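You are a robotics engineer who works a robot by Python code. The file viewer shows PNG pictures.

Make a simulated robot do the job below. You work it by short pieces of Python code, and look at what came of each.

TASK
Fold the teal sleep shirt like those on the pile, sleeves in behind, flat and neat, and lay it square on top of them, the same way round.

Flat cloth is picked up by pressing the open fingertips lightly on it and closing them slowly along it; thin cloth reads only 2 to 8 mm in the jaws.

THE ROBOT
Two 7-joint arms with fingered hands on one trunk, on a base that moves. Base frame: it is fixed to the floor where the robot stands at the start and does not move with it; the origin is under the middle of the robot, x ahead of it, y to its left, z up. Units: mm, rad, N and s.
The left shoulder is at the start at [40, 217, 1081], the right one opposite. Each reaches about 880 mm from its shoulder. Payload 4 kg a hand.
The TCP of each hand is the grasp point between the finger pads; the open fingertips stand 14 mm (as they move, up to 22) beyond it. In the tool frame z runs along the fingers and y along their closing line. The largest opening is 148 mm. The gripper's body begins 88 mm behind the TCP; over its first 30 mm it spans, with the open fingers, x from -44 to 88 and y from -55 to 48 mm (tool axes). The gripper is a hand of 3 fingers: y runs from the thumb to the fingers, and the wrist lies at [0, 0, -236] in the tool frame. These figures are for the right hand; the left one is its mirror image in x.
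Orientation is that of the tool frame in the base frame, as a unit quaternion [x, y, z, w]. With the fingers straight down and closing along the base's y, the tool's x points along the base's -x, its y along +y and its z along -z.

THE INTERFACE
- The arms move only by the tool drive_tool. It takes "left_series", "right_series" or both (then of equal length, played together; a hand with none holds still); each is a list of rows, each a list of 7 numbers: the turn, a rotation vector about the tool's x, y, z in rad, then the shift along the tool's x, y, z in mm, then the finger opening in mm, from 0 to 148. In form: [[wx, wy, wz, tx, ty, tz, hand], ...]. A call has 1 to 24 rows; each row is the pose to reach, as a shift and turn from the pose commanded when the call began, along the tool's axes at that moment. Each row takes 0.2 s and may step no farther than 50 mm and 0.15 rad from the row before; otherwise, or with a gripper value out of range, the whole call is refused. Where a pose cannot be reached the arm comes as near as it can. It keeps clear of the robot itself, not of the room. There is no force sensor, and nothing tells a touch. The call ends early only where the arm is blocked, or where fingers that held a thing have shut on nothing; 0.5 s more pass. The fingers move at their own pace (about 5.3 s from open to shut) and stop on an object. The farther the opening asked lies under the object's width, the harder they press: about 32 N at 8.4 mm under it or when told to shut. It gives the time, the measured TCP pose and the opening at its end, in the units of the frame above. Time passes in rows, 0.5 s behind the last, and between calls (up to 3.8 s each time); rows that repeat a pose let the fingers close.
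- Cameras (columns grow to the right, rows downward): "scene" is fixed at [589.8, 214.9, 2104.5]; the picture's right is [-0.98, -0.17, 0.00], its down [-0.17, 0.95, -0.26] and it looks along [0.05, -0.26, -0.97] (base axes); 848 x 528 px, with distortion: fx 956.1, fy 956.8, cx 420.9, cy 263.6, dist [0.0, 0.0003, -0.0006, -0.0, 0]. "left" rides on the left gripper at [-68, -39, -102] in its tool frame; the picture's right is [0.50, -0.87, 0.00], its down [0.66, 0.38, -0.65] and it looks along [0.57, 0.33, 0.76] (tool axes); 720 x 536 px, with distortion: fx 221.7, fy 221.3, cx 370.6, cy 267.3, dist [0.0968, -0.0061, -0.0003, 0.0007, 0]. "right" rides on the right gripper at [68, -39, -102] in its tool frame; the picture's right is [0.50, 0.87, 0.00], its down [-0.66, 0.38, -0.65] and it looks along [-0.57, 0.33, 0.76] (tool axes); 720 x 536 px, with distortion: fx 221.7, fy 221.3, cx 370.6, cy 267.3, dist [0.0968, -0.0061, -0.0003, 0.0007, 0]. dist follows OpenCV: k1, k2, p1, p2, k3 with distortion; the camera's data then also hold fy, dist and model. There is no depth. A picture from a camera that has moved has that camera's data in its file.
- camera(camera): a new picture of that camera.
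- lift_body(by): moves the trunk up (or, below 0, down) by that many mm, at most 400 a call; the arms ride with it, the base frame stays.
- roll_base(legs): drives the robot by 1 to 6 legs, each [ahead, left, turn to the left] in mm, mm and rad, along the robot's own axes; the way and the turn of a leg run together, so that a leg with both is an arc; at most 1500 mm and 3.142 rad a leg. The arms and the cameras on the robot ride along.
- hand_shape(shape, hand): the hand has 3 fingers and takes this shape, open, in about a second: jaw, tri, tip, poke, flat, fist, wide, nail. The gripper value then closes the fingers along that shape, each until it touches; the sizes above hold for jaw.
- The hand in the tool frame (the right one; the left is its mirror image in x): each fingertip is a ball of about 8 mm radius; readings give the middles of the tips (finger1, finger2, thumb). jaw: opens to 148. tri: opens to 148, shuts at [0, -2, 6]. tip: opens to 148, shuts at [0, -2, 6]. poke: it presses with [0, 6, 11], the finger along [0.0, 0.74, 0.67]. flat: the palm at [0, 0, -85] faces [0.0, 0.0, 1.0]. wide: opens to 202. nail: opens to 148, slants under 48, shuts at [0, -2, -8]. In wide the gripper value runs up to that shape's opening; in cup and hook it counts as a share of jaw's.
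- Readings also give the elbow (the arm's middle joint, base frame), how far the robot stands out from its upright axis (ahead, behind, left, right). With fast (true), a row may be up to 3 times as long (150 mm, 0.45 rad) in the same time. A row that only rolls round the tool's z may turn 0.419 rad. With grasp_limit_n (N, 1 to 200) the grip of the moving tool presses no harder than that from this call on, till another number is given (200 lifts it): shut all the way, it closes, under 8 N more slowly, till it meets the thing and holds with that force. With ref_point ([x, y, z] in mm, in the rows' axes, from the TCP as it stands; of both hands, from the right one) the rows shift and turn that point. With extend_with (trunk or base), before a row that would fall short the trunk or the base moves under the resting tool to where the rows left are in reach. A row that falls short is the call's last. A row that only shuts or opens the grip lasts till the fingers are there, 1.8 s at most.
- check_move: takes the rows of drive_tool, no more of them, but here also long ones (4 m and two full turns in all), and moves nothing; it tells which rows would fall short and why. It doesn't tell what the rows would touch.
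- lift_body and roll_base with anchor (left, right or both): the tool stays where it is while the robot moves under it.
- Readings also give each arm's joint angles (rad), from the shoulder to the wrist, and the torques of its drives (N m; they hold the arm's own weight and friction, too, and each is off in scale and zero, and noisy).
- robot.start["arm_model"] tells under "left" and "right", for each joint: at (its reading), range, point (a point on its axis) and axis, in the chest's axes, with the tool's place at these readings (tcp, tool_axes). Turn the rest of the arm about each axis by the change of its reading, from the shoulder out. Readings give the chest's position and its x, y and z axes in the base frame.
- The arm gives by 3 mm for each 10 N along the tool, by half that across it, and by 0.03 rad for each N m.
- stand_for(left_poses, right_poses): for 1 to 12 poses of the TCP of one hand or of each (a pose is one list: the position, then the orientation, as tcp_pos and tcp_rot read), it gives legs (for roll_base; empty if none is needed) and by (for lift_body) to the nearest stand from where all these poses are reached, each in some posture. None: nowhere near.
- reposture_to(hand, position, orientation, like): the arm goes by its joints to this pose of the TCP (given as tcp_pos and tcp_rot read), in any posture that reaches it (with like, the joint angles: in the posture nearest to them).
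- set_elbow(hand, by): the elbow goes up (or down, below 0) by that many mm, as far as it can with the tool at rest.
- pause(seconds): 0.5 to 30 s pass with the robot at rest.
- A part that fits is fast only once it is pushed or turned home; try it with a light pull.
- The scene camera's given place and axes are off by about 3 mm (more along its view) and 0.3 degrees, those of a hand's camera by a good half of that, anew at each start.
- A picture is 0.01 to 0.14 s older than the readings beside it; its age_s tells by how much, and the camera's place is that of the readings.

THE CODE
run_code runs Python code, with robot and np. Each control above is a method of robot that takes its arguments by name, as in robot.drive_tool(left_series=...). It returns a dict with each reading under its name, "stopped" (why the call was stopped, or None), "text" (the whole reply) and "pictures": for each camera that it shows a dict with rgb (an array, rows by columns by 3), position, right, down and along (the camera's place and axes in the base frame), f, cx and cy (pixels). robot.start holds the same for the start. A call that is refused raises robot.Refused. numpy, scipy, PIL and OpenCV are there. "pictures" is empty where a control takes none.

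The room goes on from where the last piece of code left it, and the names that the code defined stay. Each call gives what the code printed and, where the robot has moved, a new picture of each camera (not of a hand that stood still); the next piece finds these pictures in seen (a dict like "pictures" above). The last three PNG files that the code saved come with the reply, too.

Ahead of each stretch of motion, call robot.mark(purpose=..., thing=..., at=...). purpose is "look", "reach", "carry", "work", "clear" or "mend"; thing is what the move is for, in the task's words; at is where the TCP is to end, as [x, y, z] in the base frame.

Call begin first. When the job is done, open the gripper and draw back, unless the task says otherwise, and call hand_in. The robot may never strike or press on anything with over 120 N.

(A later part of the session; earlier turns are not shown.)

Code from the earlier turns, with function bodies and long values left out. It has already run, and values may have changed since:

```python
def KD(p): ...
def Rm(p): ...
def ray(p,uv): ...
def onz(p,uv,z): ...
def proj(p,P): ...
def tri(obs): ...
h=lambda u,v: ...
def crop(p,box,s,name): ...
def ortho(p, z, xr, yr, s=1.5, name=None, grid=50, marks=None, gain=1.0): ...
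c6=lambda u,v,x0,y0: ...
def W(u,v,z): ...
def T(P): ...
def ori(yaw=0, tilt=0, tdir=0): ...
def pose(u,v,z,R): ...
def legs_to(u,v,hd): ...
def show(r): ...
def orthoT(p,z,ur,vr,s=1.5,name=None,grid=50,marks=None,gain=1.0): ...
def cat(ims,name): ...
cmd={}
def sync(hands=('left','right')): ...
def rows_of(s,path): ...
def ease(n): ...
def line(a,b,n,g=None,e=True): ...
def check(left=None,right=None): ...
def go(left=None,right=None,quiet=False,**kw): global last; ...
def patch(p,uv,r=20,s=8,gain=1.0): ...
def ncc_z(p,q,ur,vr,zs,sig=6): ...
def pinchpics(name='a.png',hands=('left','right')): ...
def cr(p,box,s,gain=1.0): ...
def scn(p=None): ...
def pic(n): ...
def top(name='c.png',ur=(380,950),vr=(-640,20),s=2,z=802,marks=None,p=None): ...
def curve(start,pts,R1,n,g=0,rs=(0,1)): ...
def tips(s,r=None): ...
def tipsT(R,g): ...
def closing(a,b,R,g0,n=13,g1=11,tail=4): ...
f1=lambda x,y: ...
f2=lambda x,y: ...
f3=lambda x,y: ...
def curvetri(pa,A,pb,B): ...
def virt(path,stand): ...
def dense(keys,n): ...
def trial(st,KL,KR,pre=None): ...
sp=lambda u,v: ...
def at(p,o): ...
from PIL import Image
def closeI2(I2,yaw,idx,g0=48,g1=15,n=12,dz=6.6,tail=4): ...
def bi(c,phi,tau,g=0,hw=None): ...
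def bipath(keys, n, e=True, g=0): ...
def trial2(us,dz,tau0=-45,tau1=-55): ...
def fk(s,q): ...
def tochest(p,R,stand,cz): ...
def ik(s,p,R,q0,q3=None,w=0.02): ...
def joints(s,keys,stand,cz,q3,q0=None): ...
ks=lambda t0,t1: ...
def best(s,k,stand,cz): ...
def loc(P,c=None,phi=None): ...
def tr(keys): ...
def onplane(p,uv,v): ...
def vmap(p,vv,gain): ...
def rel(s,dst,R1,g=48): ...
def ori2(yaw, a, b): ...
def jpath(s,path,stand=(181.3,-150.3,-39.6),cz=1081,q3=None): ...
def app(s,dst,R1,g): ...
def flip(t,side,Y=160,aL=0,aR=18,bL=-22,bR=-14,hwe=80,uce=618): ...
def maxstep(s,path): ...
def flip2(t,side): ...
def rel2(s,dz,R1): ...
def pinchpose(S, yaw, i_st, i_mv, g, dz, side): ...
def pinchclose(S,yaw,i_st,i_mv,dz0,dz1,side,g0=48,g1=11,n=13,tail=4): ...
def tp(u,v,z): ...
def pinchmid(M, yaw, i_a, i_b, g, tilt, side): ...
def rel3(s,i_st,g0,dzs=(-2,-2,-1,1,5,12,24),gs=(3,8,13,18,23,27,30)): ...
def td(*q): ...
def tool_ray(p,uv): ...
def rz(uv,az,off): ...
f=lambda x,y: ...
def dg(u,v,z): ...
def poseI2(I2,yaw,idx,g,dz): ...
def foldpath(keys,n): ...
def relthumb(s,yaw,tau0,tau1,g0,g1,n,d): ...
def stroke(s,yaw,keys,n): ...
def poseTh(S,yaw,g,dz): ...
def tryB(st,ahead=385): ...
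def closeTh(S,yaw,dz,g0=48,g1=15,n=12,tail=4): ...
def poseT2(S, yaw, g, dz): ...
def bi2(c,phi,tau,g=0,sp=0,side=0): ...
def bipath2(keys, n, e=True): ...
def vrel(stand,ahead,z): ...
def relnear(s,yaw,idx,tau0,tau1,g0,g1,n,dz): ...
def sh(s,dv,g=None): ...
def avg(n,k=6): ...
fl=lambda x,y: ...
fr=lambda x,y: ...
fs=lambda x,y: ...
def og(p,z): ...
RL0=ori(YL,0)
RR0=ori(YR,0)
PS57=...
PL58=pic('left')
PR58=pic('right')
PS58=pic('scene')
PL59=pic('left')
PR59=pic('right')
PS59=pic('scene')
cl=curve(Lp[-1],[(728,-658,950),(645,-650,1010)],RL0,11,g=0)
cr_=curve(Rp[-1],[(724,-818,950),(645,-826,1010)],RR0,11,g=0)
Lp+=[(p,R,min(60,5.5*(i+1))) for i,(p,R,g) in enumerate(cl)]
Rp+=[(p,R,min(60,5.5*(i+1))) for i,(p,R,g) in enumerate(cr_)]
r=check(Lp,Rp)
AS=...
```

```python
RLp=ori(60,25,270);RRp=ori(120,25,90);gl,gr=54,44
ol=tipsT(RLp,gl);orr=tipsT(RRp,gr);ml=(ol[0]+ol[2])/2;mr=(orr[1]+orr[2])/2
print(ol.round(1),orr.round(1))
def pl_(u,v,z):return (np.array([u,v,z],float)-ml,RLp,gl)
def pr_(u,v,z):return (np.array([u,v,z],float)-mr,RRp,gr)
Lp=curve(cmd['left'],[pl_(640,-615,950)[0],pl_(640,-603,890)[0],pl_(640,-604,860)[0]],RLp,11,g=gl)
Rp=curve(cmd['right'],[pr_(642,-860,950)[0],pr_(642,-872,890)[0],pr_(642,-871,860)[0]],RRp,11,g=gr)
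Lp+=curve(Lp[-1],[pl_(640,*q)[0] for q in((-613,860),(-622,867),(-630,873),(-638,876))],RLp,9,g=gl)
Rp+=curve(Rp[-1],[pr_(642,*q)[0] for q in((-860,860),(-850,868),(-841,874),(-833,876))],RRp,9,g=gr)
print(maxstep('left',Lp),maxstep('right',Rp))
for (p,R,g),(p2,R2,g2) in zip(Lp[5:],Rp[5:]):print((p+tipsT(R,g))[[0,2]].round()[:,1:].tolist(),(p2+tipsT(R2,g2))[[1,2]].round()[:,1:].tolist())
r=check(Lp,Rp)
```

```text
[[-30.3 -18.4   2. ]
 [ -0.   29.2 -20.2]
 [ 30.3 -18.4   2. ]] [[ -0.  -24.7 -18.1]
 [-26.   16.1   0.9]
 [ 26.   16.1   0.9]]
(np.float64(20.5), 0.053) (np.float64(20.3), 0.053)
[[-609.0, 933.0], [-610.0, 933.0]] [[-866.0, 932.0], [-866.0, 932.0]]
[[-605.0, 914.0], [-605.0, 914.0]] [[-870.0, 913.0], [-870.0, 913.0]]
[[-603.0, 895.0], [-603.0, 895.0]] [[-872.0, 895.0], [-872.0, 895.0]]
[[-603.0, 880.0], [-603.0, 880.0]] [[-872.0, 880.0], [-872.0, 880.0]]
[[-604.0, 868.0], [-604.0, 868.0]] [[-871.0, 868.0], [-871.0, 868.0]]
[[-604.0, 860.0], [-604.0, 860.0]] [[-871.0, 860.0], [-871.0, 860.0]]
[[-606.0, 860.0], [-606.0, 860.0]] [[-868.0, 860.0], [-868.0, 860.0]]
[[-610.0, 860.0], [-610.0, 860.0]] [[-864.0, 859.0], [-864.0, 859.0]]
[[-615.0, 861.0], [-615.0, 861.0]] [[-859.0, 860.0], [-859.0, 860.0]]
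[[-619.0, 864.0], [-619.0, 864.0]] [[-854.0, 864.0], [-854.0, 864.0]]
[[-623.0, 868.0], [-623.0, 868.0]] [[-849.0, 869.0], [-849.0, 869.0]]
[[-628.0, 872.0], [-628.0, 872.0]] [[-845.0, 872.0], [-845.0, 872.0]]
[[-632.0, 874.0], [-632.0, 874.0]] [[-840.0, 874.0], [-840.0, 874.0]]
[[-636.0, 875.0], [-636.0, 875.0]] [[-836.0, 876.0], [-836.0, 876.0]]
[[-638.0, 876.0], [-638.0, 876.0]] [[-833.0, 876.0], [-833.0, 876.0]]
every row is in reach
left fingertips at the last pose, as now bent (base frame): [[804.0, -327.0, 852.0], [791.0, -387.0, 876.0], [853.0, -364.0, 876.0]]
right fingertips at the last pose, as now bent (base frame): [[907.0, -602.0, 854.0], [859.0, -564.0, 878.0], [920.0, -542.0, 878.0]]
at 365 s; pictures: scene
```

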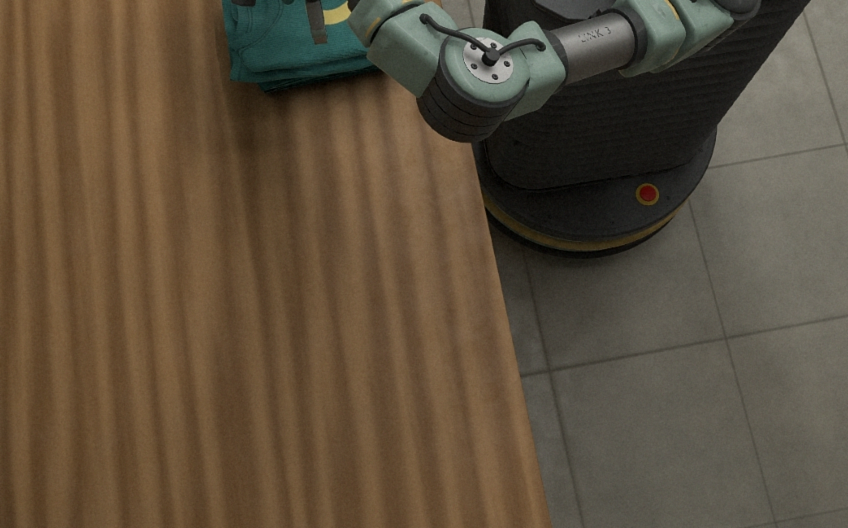

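```python
off=np.array([0,-2.3,0])
robot.mark(purpose='work',thing='folded teal sleep shirt: push its sides in square with the pile',at=list(map(float,W(*Lp[-1][0]))))
go([(p+off,R,g) for p,R,g in Lp[:11]],[(p+off,R,g) for p,R,g in Rp[:11]]);print(tips('left').round(1),tips('right').round(1))
PL60=avg('left',3);PR60=avg('right',3)
cr(PL60,(250,0,720,400),3.2,2.1).save('a.png');cr(PR60,(30,0,500,400),3.2,1.4).save('b.png')
print(T(PL60['position']),T(PR60['position']))
```

```text
stopped None t 367.8 base [ 136.5 -745. ] 19.2 chest z 1077.6
left tcp [ 640.  -586.2  857.2] gap 53.6 tips [[-30.4, 16.9, 5.9], [30.3, 16.9, 6.3], [-0.4, -35.5, 5.8]] 
   q [1.508, 0.848, -1.491, 1.77, -1.78, 1.496, -0.054] tq [22.6, 0.45, 10.17, 0.59, 0.3, -0.24, -0.23] elbow [ 446.1 -281.2 1064. ]
right tcp [ 642.2 -887.6  859.7] gap 44.3 tips [[25.7, 15.2, 6.7], [-26.2, 15.5, 5.8], [-0.3, -30.2, 5.6]] 
   q [1.45, 0.747, -1.393, 1.731, -1.861, 1.578, -0.054] tq [13.3, -1.64, 4.72, 1.59, 0.01, -0.32, -0.07] elbow [  453.7 -1194.6  1049. ]
left meas-cmd [-0.   1.7 -0.8] rot err 0.004
right meas-cmd [0.2 1.8 0.6] rot err 0.004
[[ 640.4 -557.2  837.2]
 [ 610.3 -605.1  859. ]
 [ 671.  -604.3  859.3]] [[ 641.9 -911.9  841.1]
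 [ 615.7 -871.6  860.7]
 [ 668.3 -871.4  861.1]]
[ 707.7 -507.2  933.2] [ 709.2 -966.5  936.3]
at 368 s; pictures: scene, right, left, a.png, b.png
```

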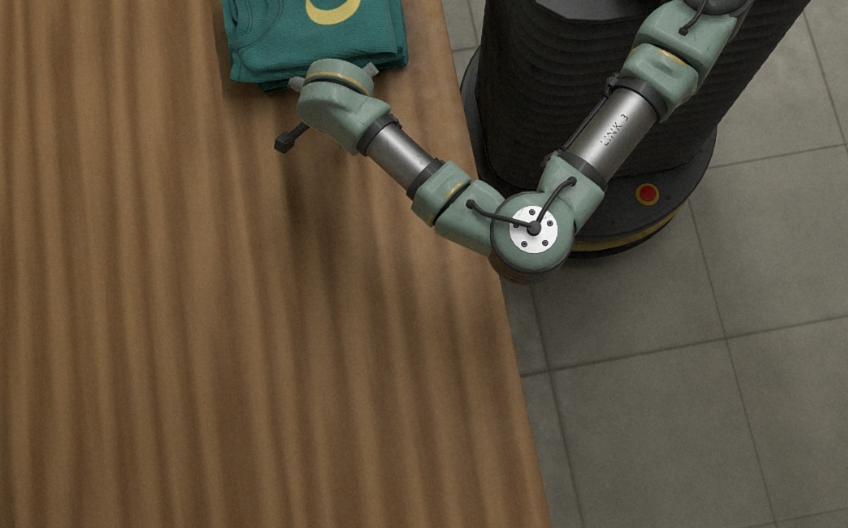

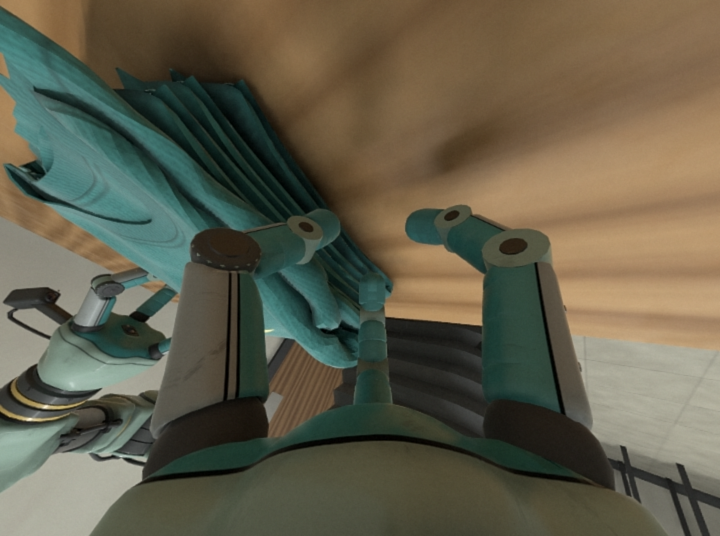

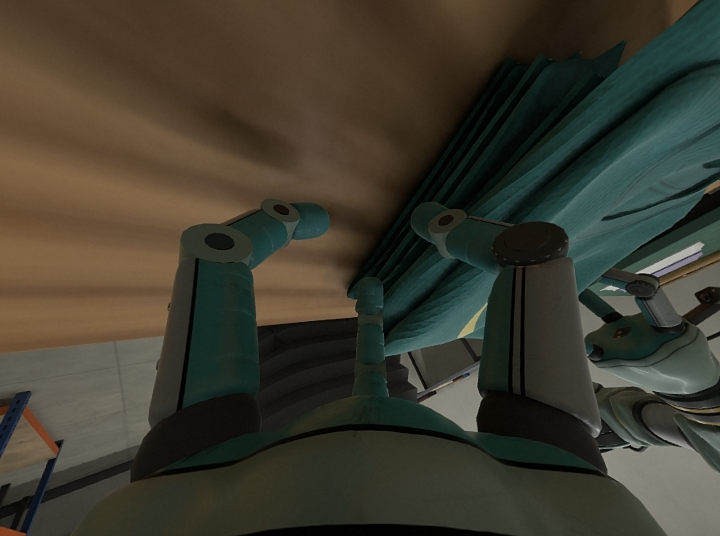

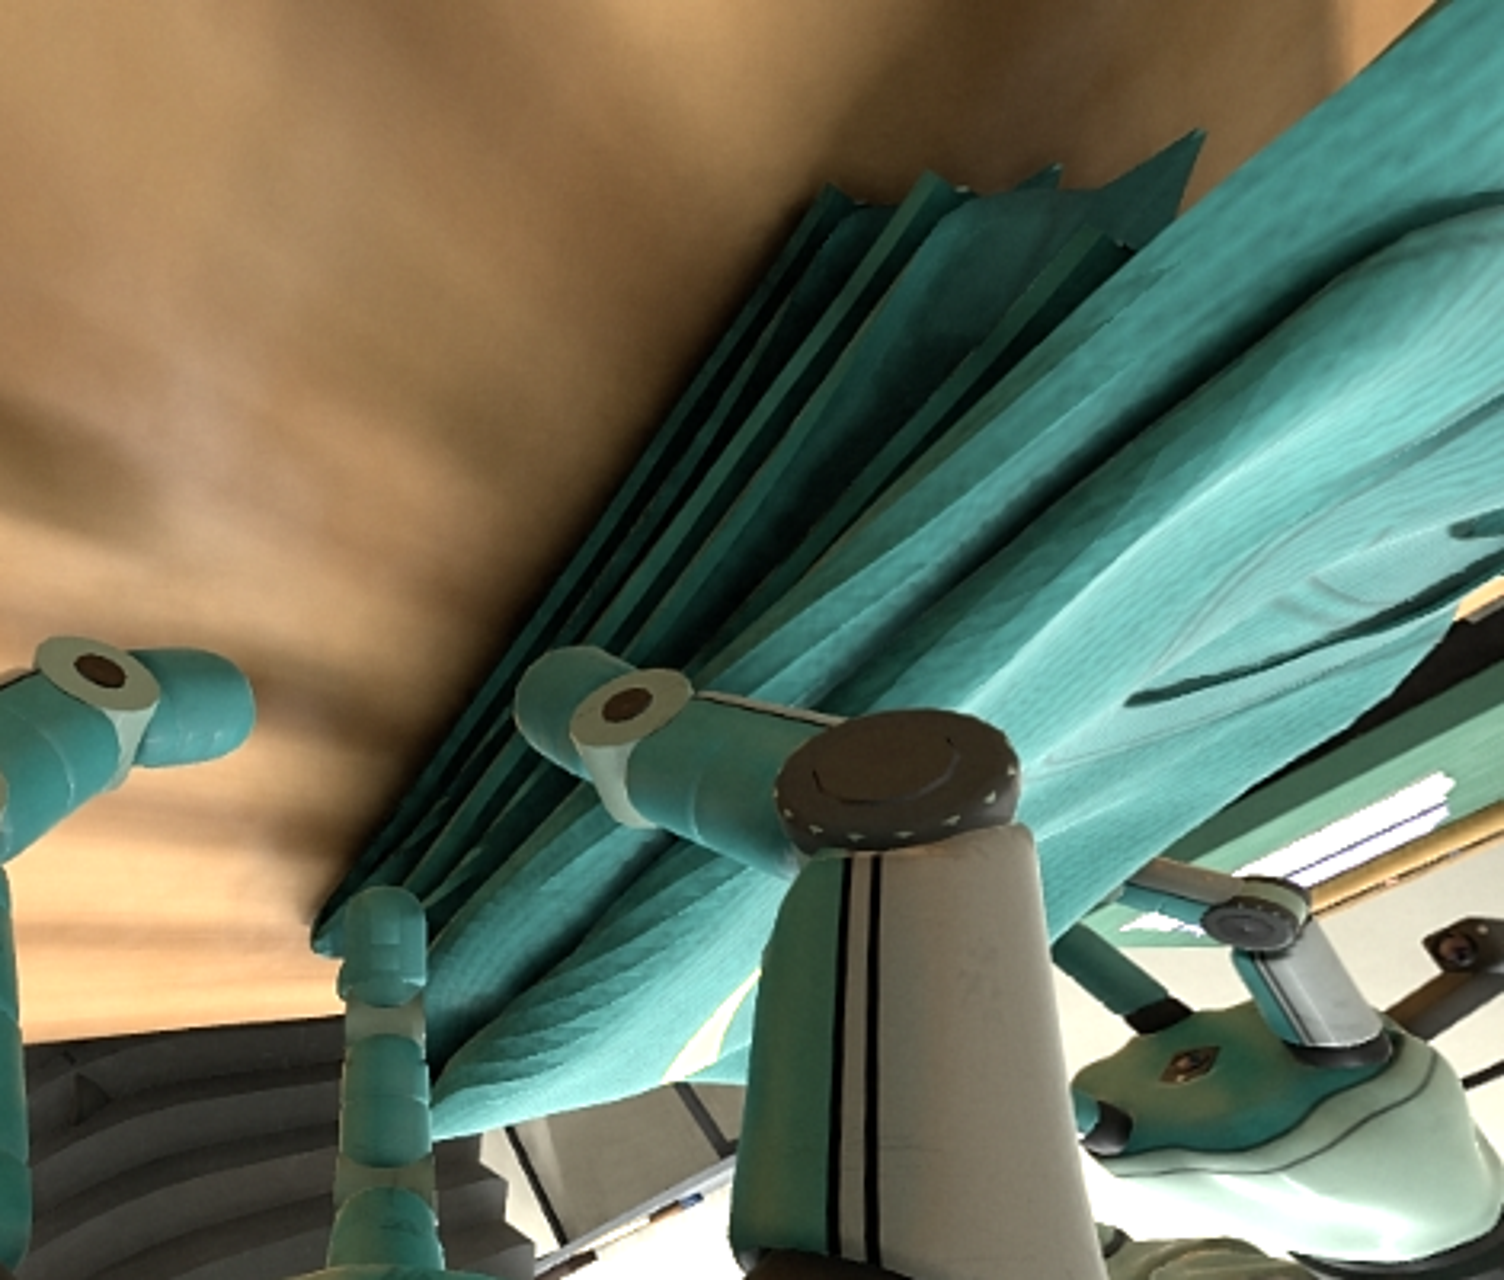

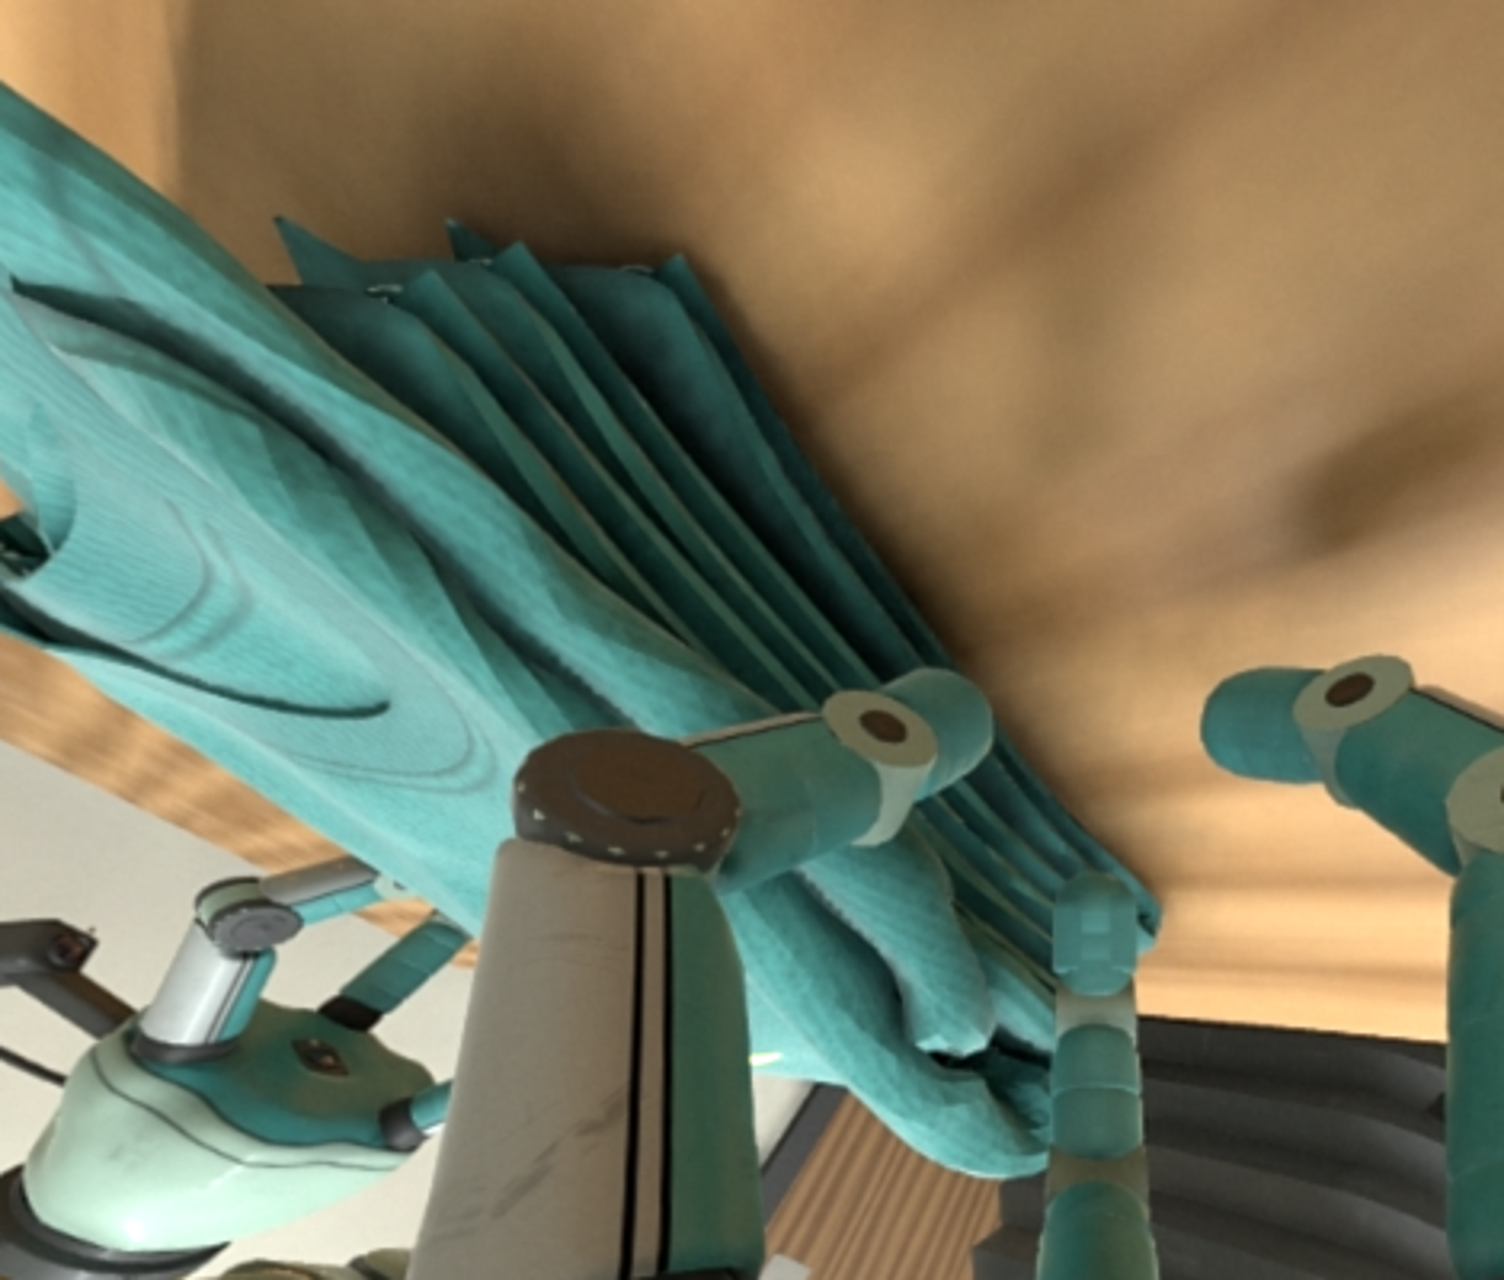

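```python
def sideview(p,v,ur=(500,800),zr=(795,925),s=5,gain=1.5):
    q=dict(p);M=np.array([[0,0,1],[-1,0,0],[0,-1,0.]])
    q['position']=M@T(p['position'])
    for k in('right','down','along'):q[k]=M@T(p[k])
    return ortho(q,-v,zr,(-ur[1],-ur[0]),s,None,20,None,gain)
a=sideview(PL60,-625,gain=2.1);b=sideview(PR60,-848,gain=1.4)
I=Image.new('RGB',(a.width,a.height*2));I.paste(a,(0,0));I.paste(b,(0,a.height));I.save('a.png')
```

```text
at 368 s; pictures: a.png
```

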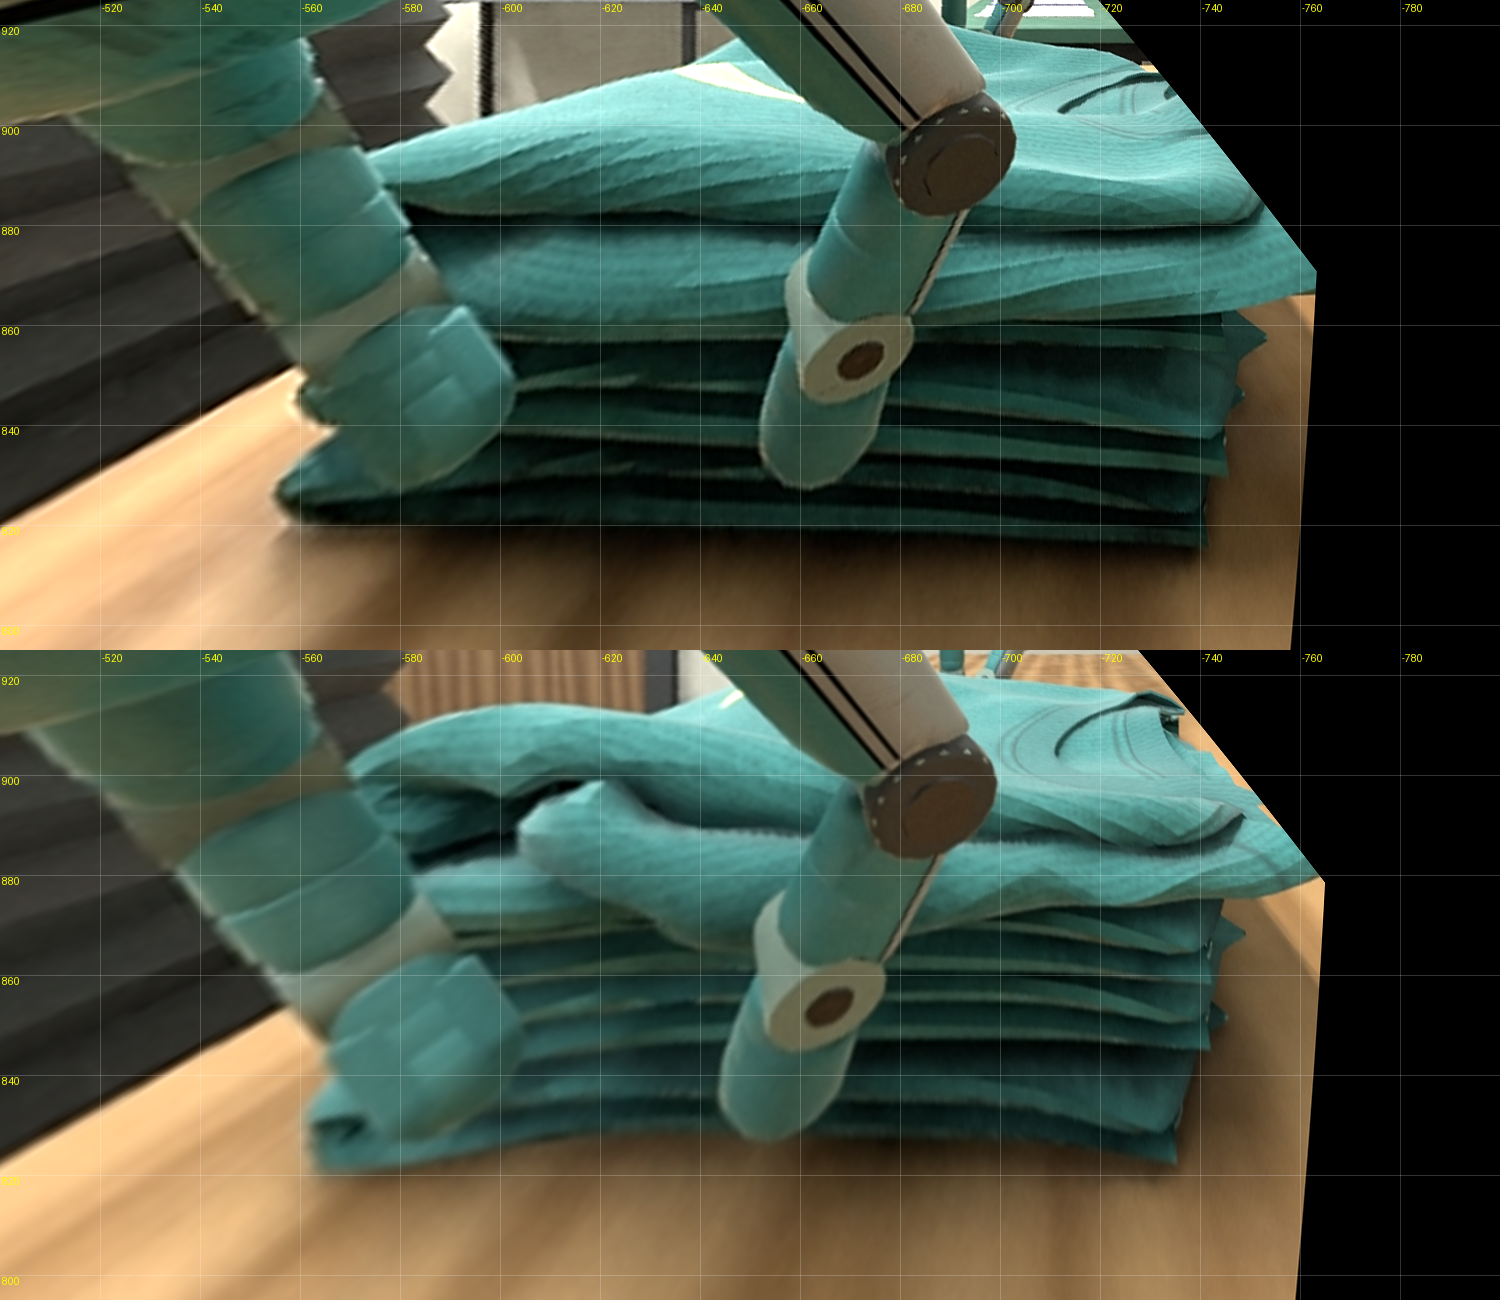

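```python
Lp=curve(cmd['left'],[pl_(640,*q)[0]+off for q in((-613,863),(-622,869),(-631,874),(-640,877))],RLp,10,g=gl)
Rp=curve(cmd['right'],[pr_(*q)[0]+off for q in((658,-866,866),(668,-857,871),(670,-846,875),(670,-832,877))],RRp,10,g=gr)
r=check(Lp,Rp)
if 'every row' in r['text']:
    go(Lp,Rp);print(tips('left').round(1),tips('right').round(1))
    PL61=avg('left',3);PR61=avg('right',3);PS61=avg('scene',3)
    cat([cr(PL61,(300,40,680,400),2.4,2.1),cr(PR61,(60,40,440,400),2.4,1.4)],'a.png')
    cat([orthoT(scn(p),870,(500,810),(-780,-580),3.6,gain=1.6) for p in(AS,PS61)],'c.png')
```

```text
every row is in reach
left fingertips at the last pose, as now bent (base frame): [[807.0, -334.0, 855.0], [795.0, -389.0, 877.0], [851.0, -368.0, 877.0]]
right fingertips at the last pose, as now bent (base frame): [[932.0, -586.0, 858.0], [893.0, -557.0, 877.0], [942.0, -539.0, 877.0]]
stopped None t 370.1 base [ 136.5 -745. ] 19.2 chest z 1077.5
left tcp [ 640.1 -622.3  874.9] gap 53.6 tips [[-30.4, 16.9, 5.9], [30.3, 16.9, 6.3], [-0.4, -35.5, 5.8]] 
   q [1.538, 0.771, -1.477, 1.78, -1.794, 1.511, 0.037] tq [24.08, -0.63, 10.2, 0.21, 0.38, -0.28, -0.24] elbow [ 465.1 -302.1 1072. ]
right tcp [ 670.6 -848.5  876.3] gap 44.3 tips [[25.7, 15.2, 6.7], [-26.2, 15.5, 5.8], [-0.3, -30.2, 5.6]] 
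   q [1.496, 0.616, -1.4, 1.599, -1.859, 1.604, -0.058] tq [14.81, -3.03, 4.63, 1.38, -0.02, -0.33, -0.07] elbow [  482.2 -1155.   1060. ]
left meas-cmd [ 0.1  1.6 -0.1] rot err 0.004
right meas-cmd [0.6 1.9 0.2] rot err 0.005
[[ 640.5 -593.3  854.9]
 [ 610.3 -641.2  876.7]
 [ 671.1 -640.4  877. ]] [[ 670.2 -872.9  857.7]
 [ 644.  -832.6  877.3]
 [ 696.6 -832.2  877.6]]
at 370 s; pictures: scene, right, left, a.png, c.png
```

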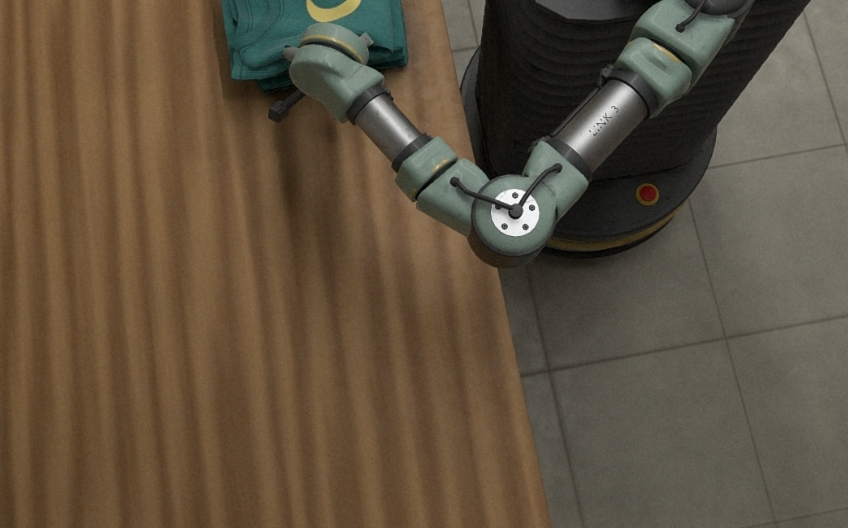

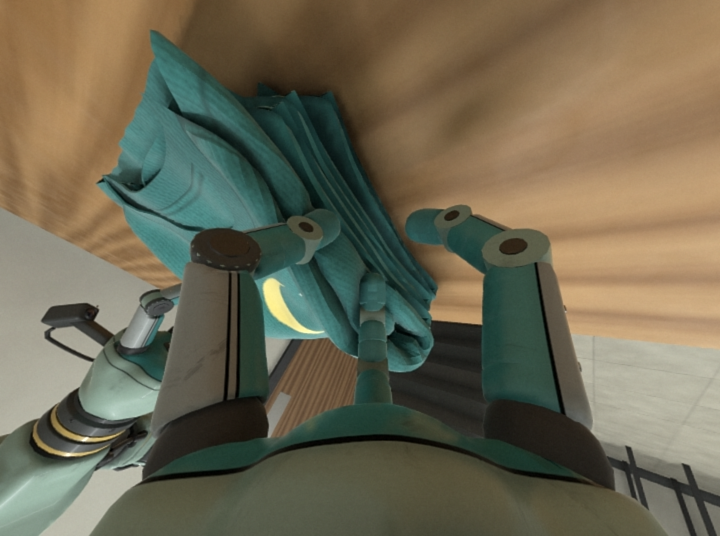

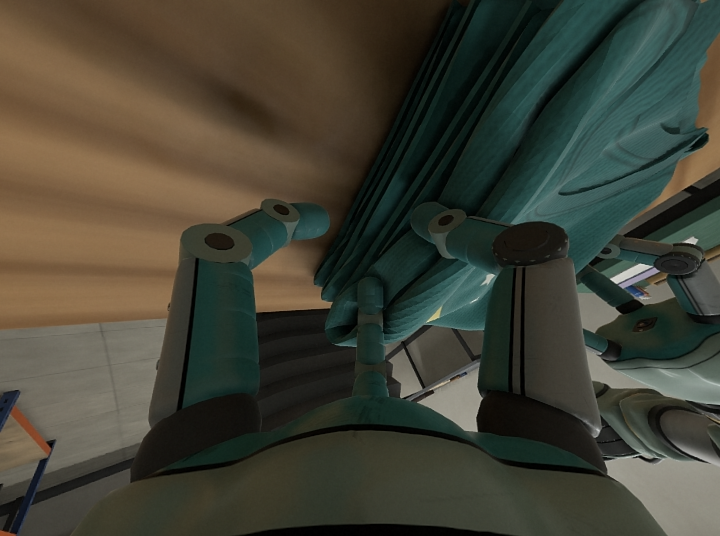

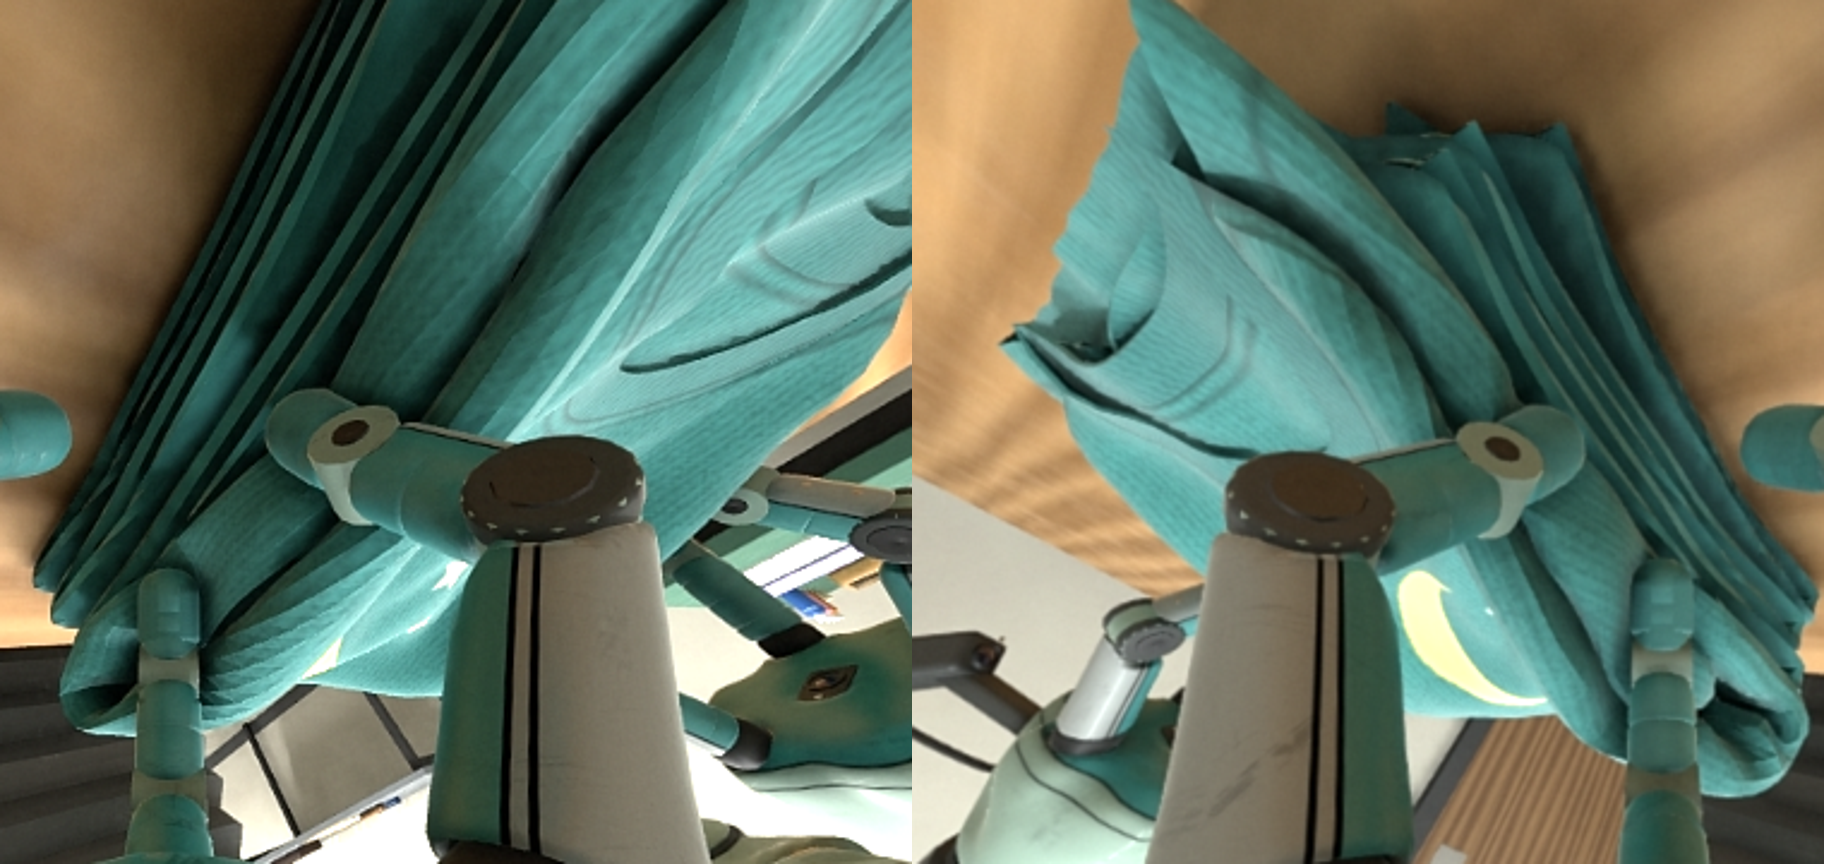

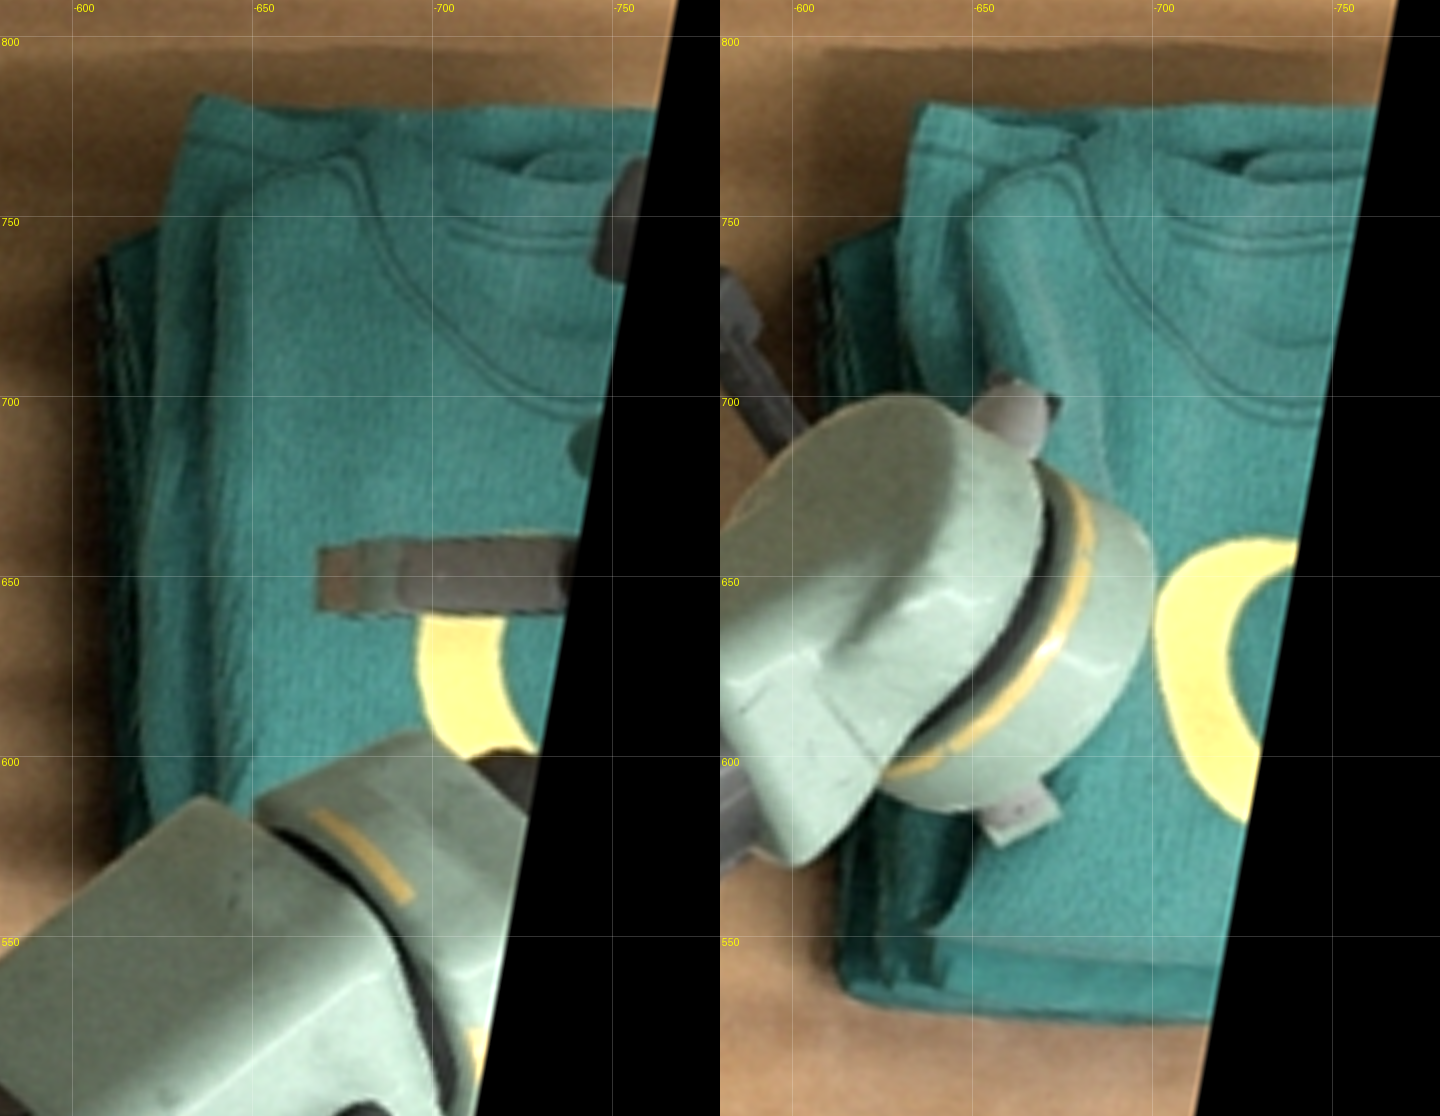

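```python
Lp=line(cmd['left'],sh('left',(-18,-1,0)),7,g=gl);Rp=line(cmd['right'],sh('right',(-18,0,0)),7,g=gr)
go(Lp,Rp)
PL62=avg('left',3);PR62=avg('right',3);PS62=avg('scene',3)
cat([cr(PL62,(300,40,680,400),2.4,2.1),cr(PR62,(60,40,440,400),2.4,1.4)],'a.png')
cat([orthoT(scn(p),870,(500,810),(-780,-580),3.6,gain=1.6) for p in(PS61,PS62)],'c.png')
```

```text
stopped None t 372.1 base [ 136.5 -745. ] 19.2 chest z 1077.5
left tcp [ 622.5 -622.8  874.7] gap 53.6 tips [[-30.4, 16.9, 5.9], [30.3, 16.9, 6.3], [-0.4, -35.5, 5.8]] 
   q [1.531, 0.798, -1.47, 1.857, -1.806, 1.501, 0.093] tq [23.9, 0.2, 10.22, 0.61, 0.57, -0.07, -0.29] elbow [ 458.4 -294.3 1070. ]
right tcp [ 652.4 -847.9  876. ] gap 44.3 tips [[25.7, 15.2, 6.7], [-26.2, 15.5, 5.8], [-0.3, -30.2, 5.6]] 
   q [1.485, 0.646, -1.391, 1.684, -1.869, 1.595, 0.003] tq [14.16, -2.43, 4.64, 1.15, 0.11, -0.23, -0.14] elbow [  476.5 -1164.7  1057. ]
left meas-cmd [ 0.5  2.1 -0.3] rot err 0.004
right meas-cmd [ 0.4  2.5 -0.1] rot err 0.004
at 372 s; pictures: scene, right, left, a.png, c.png
```

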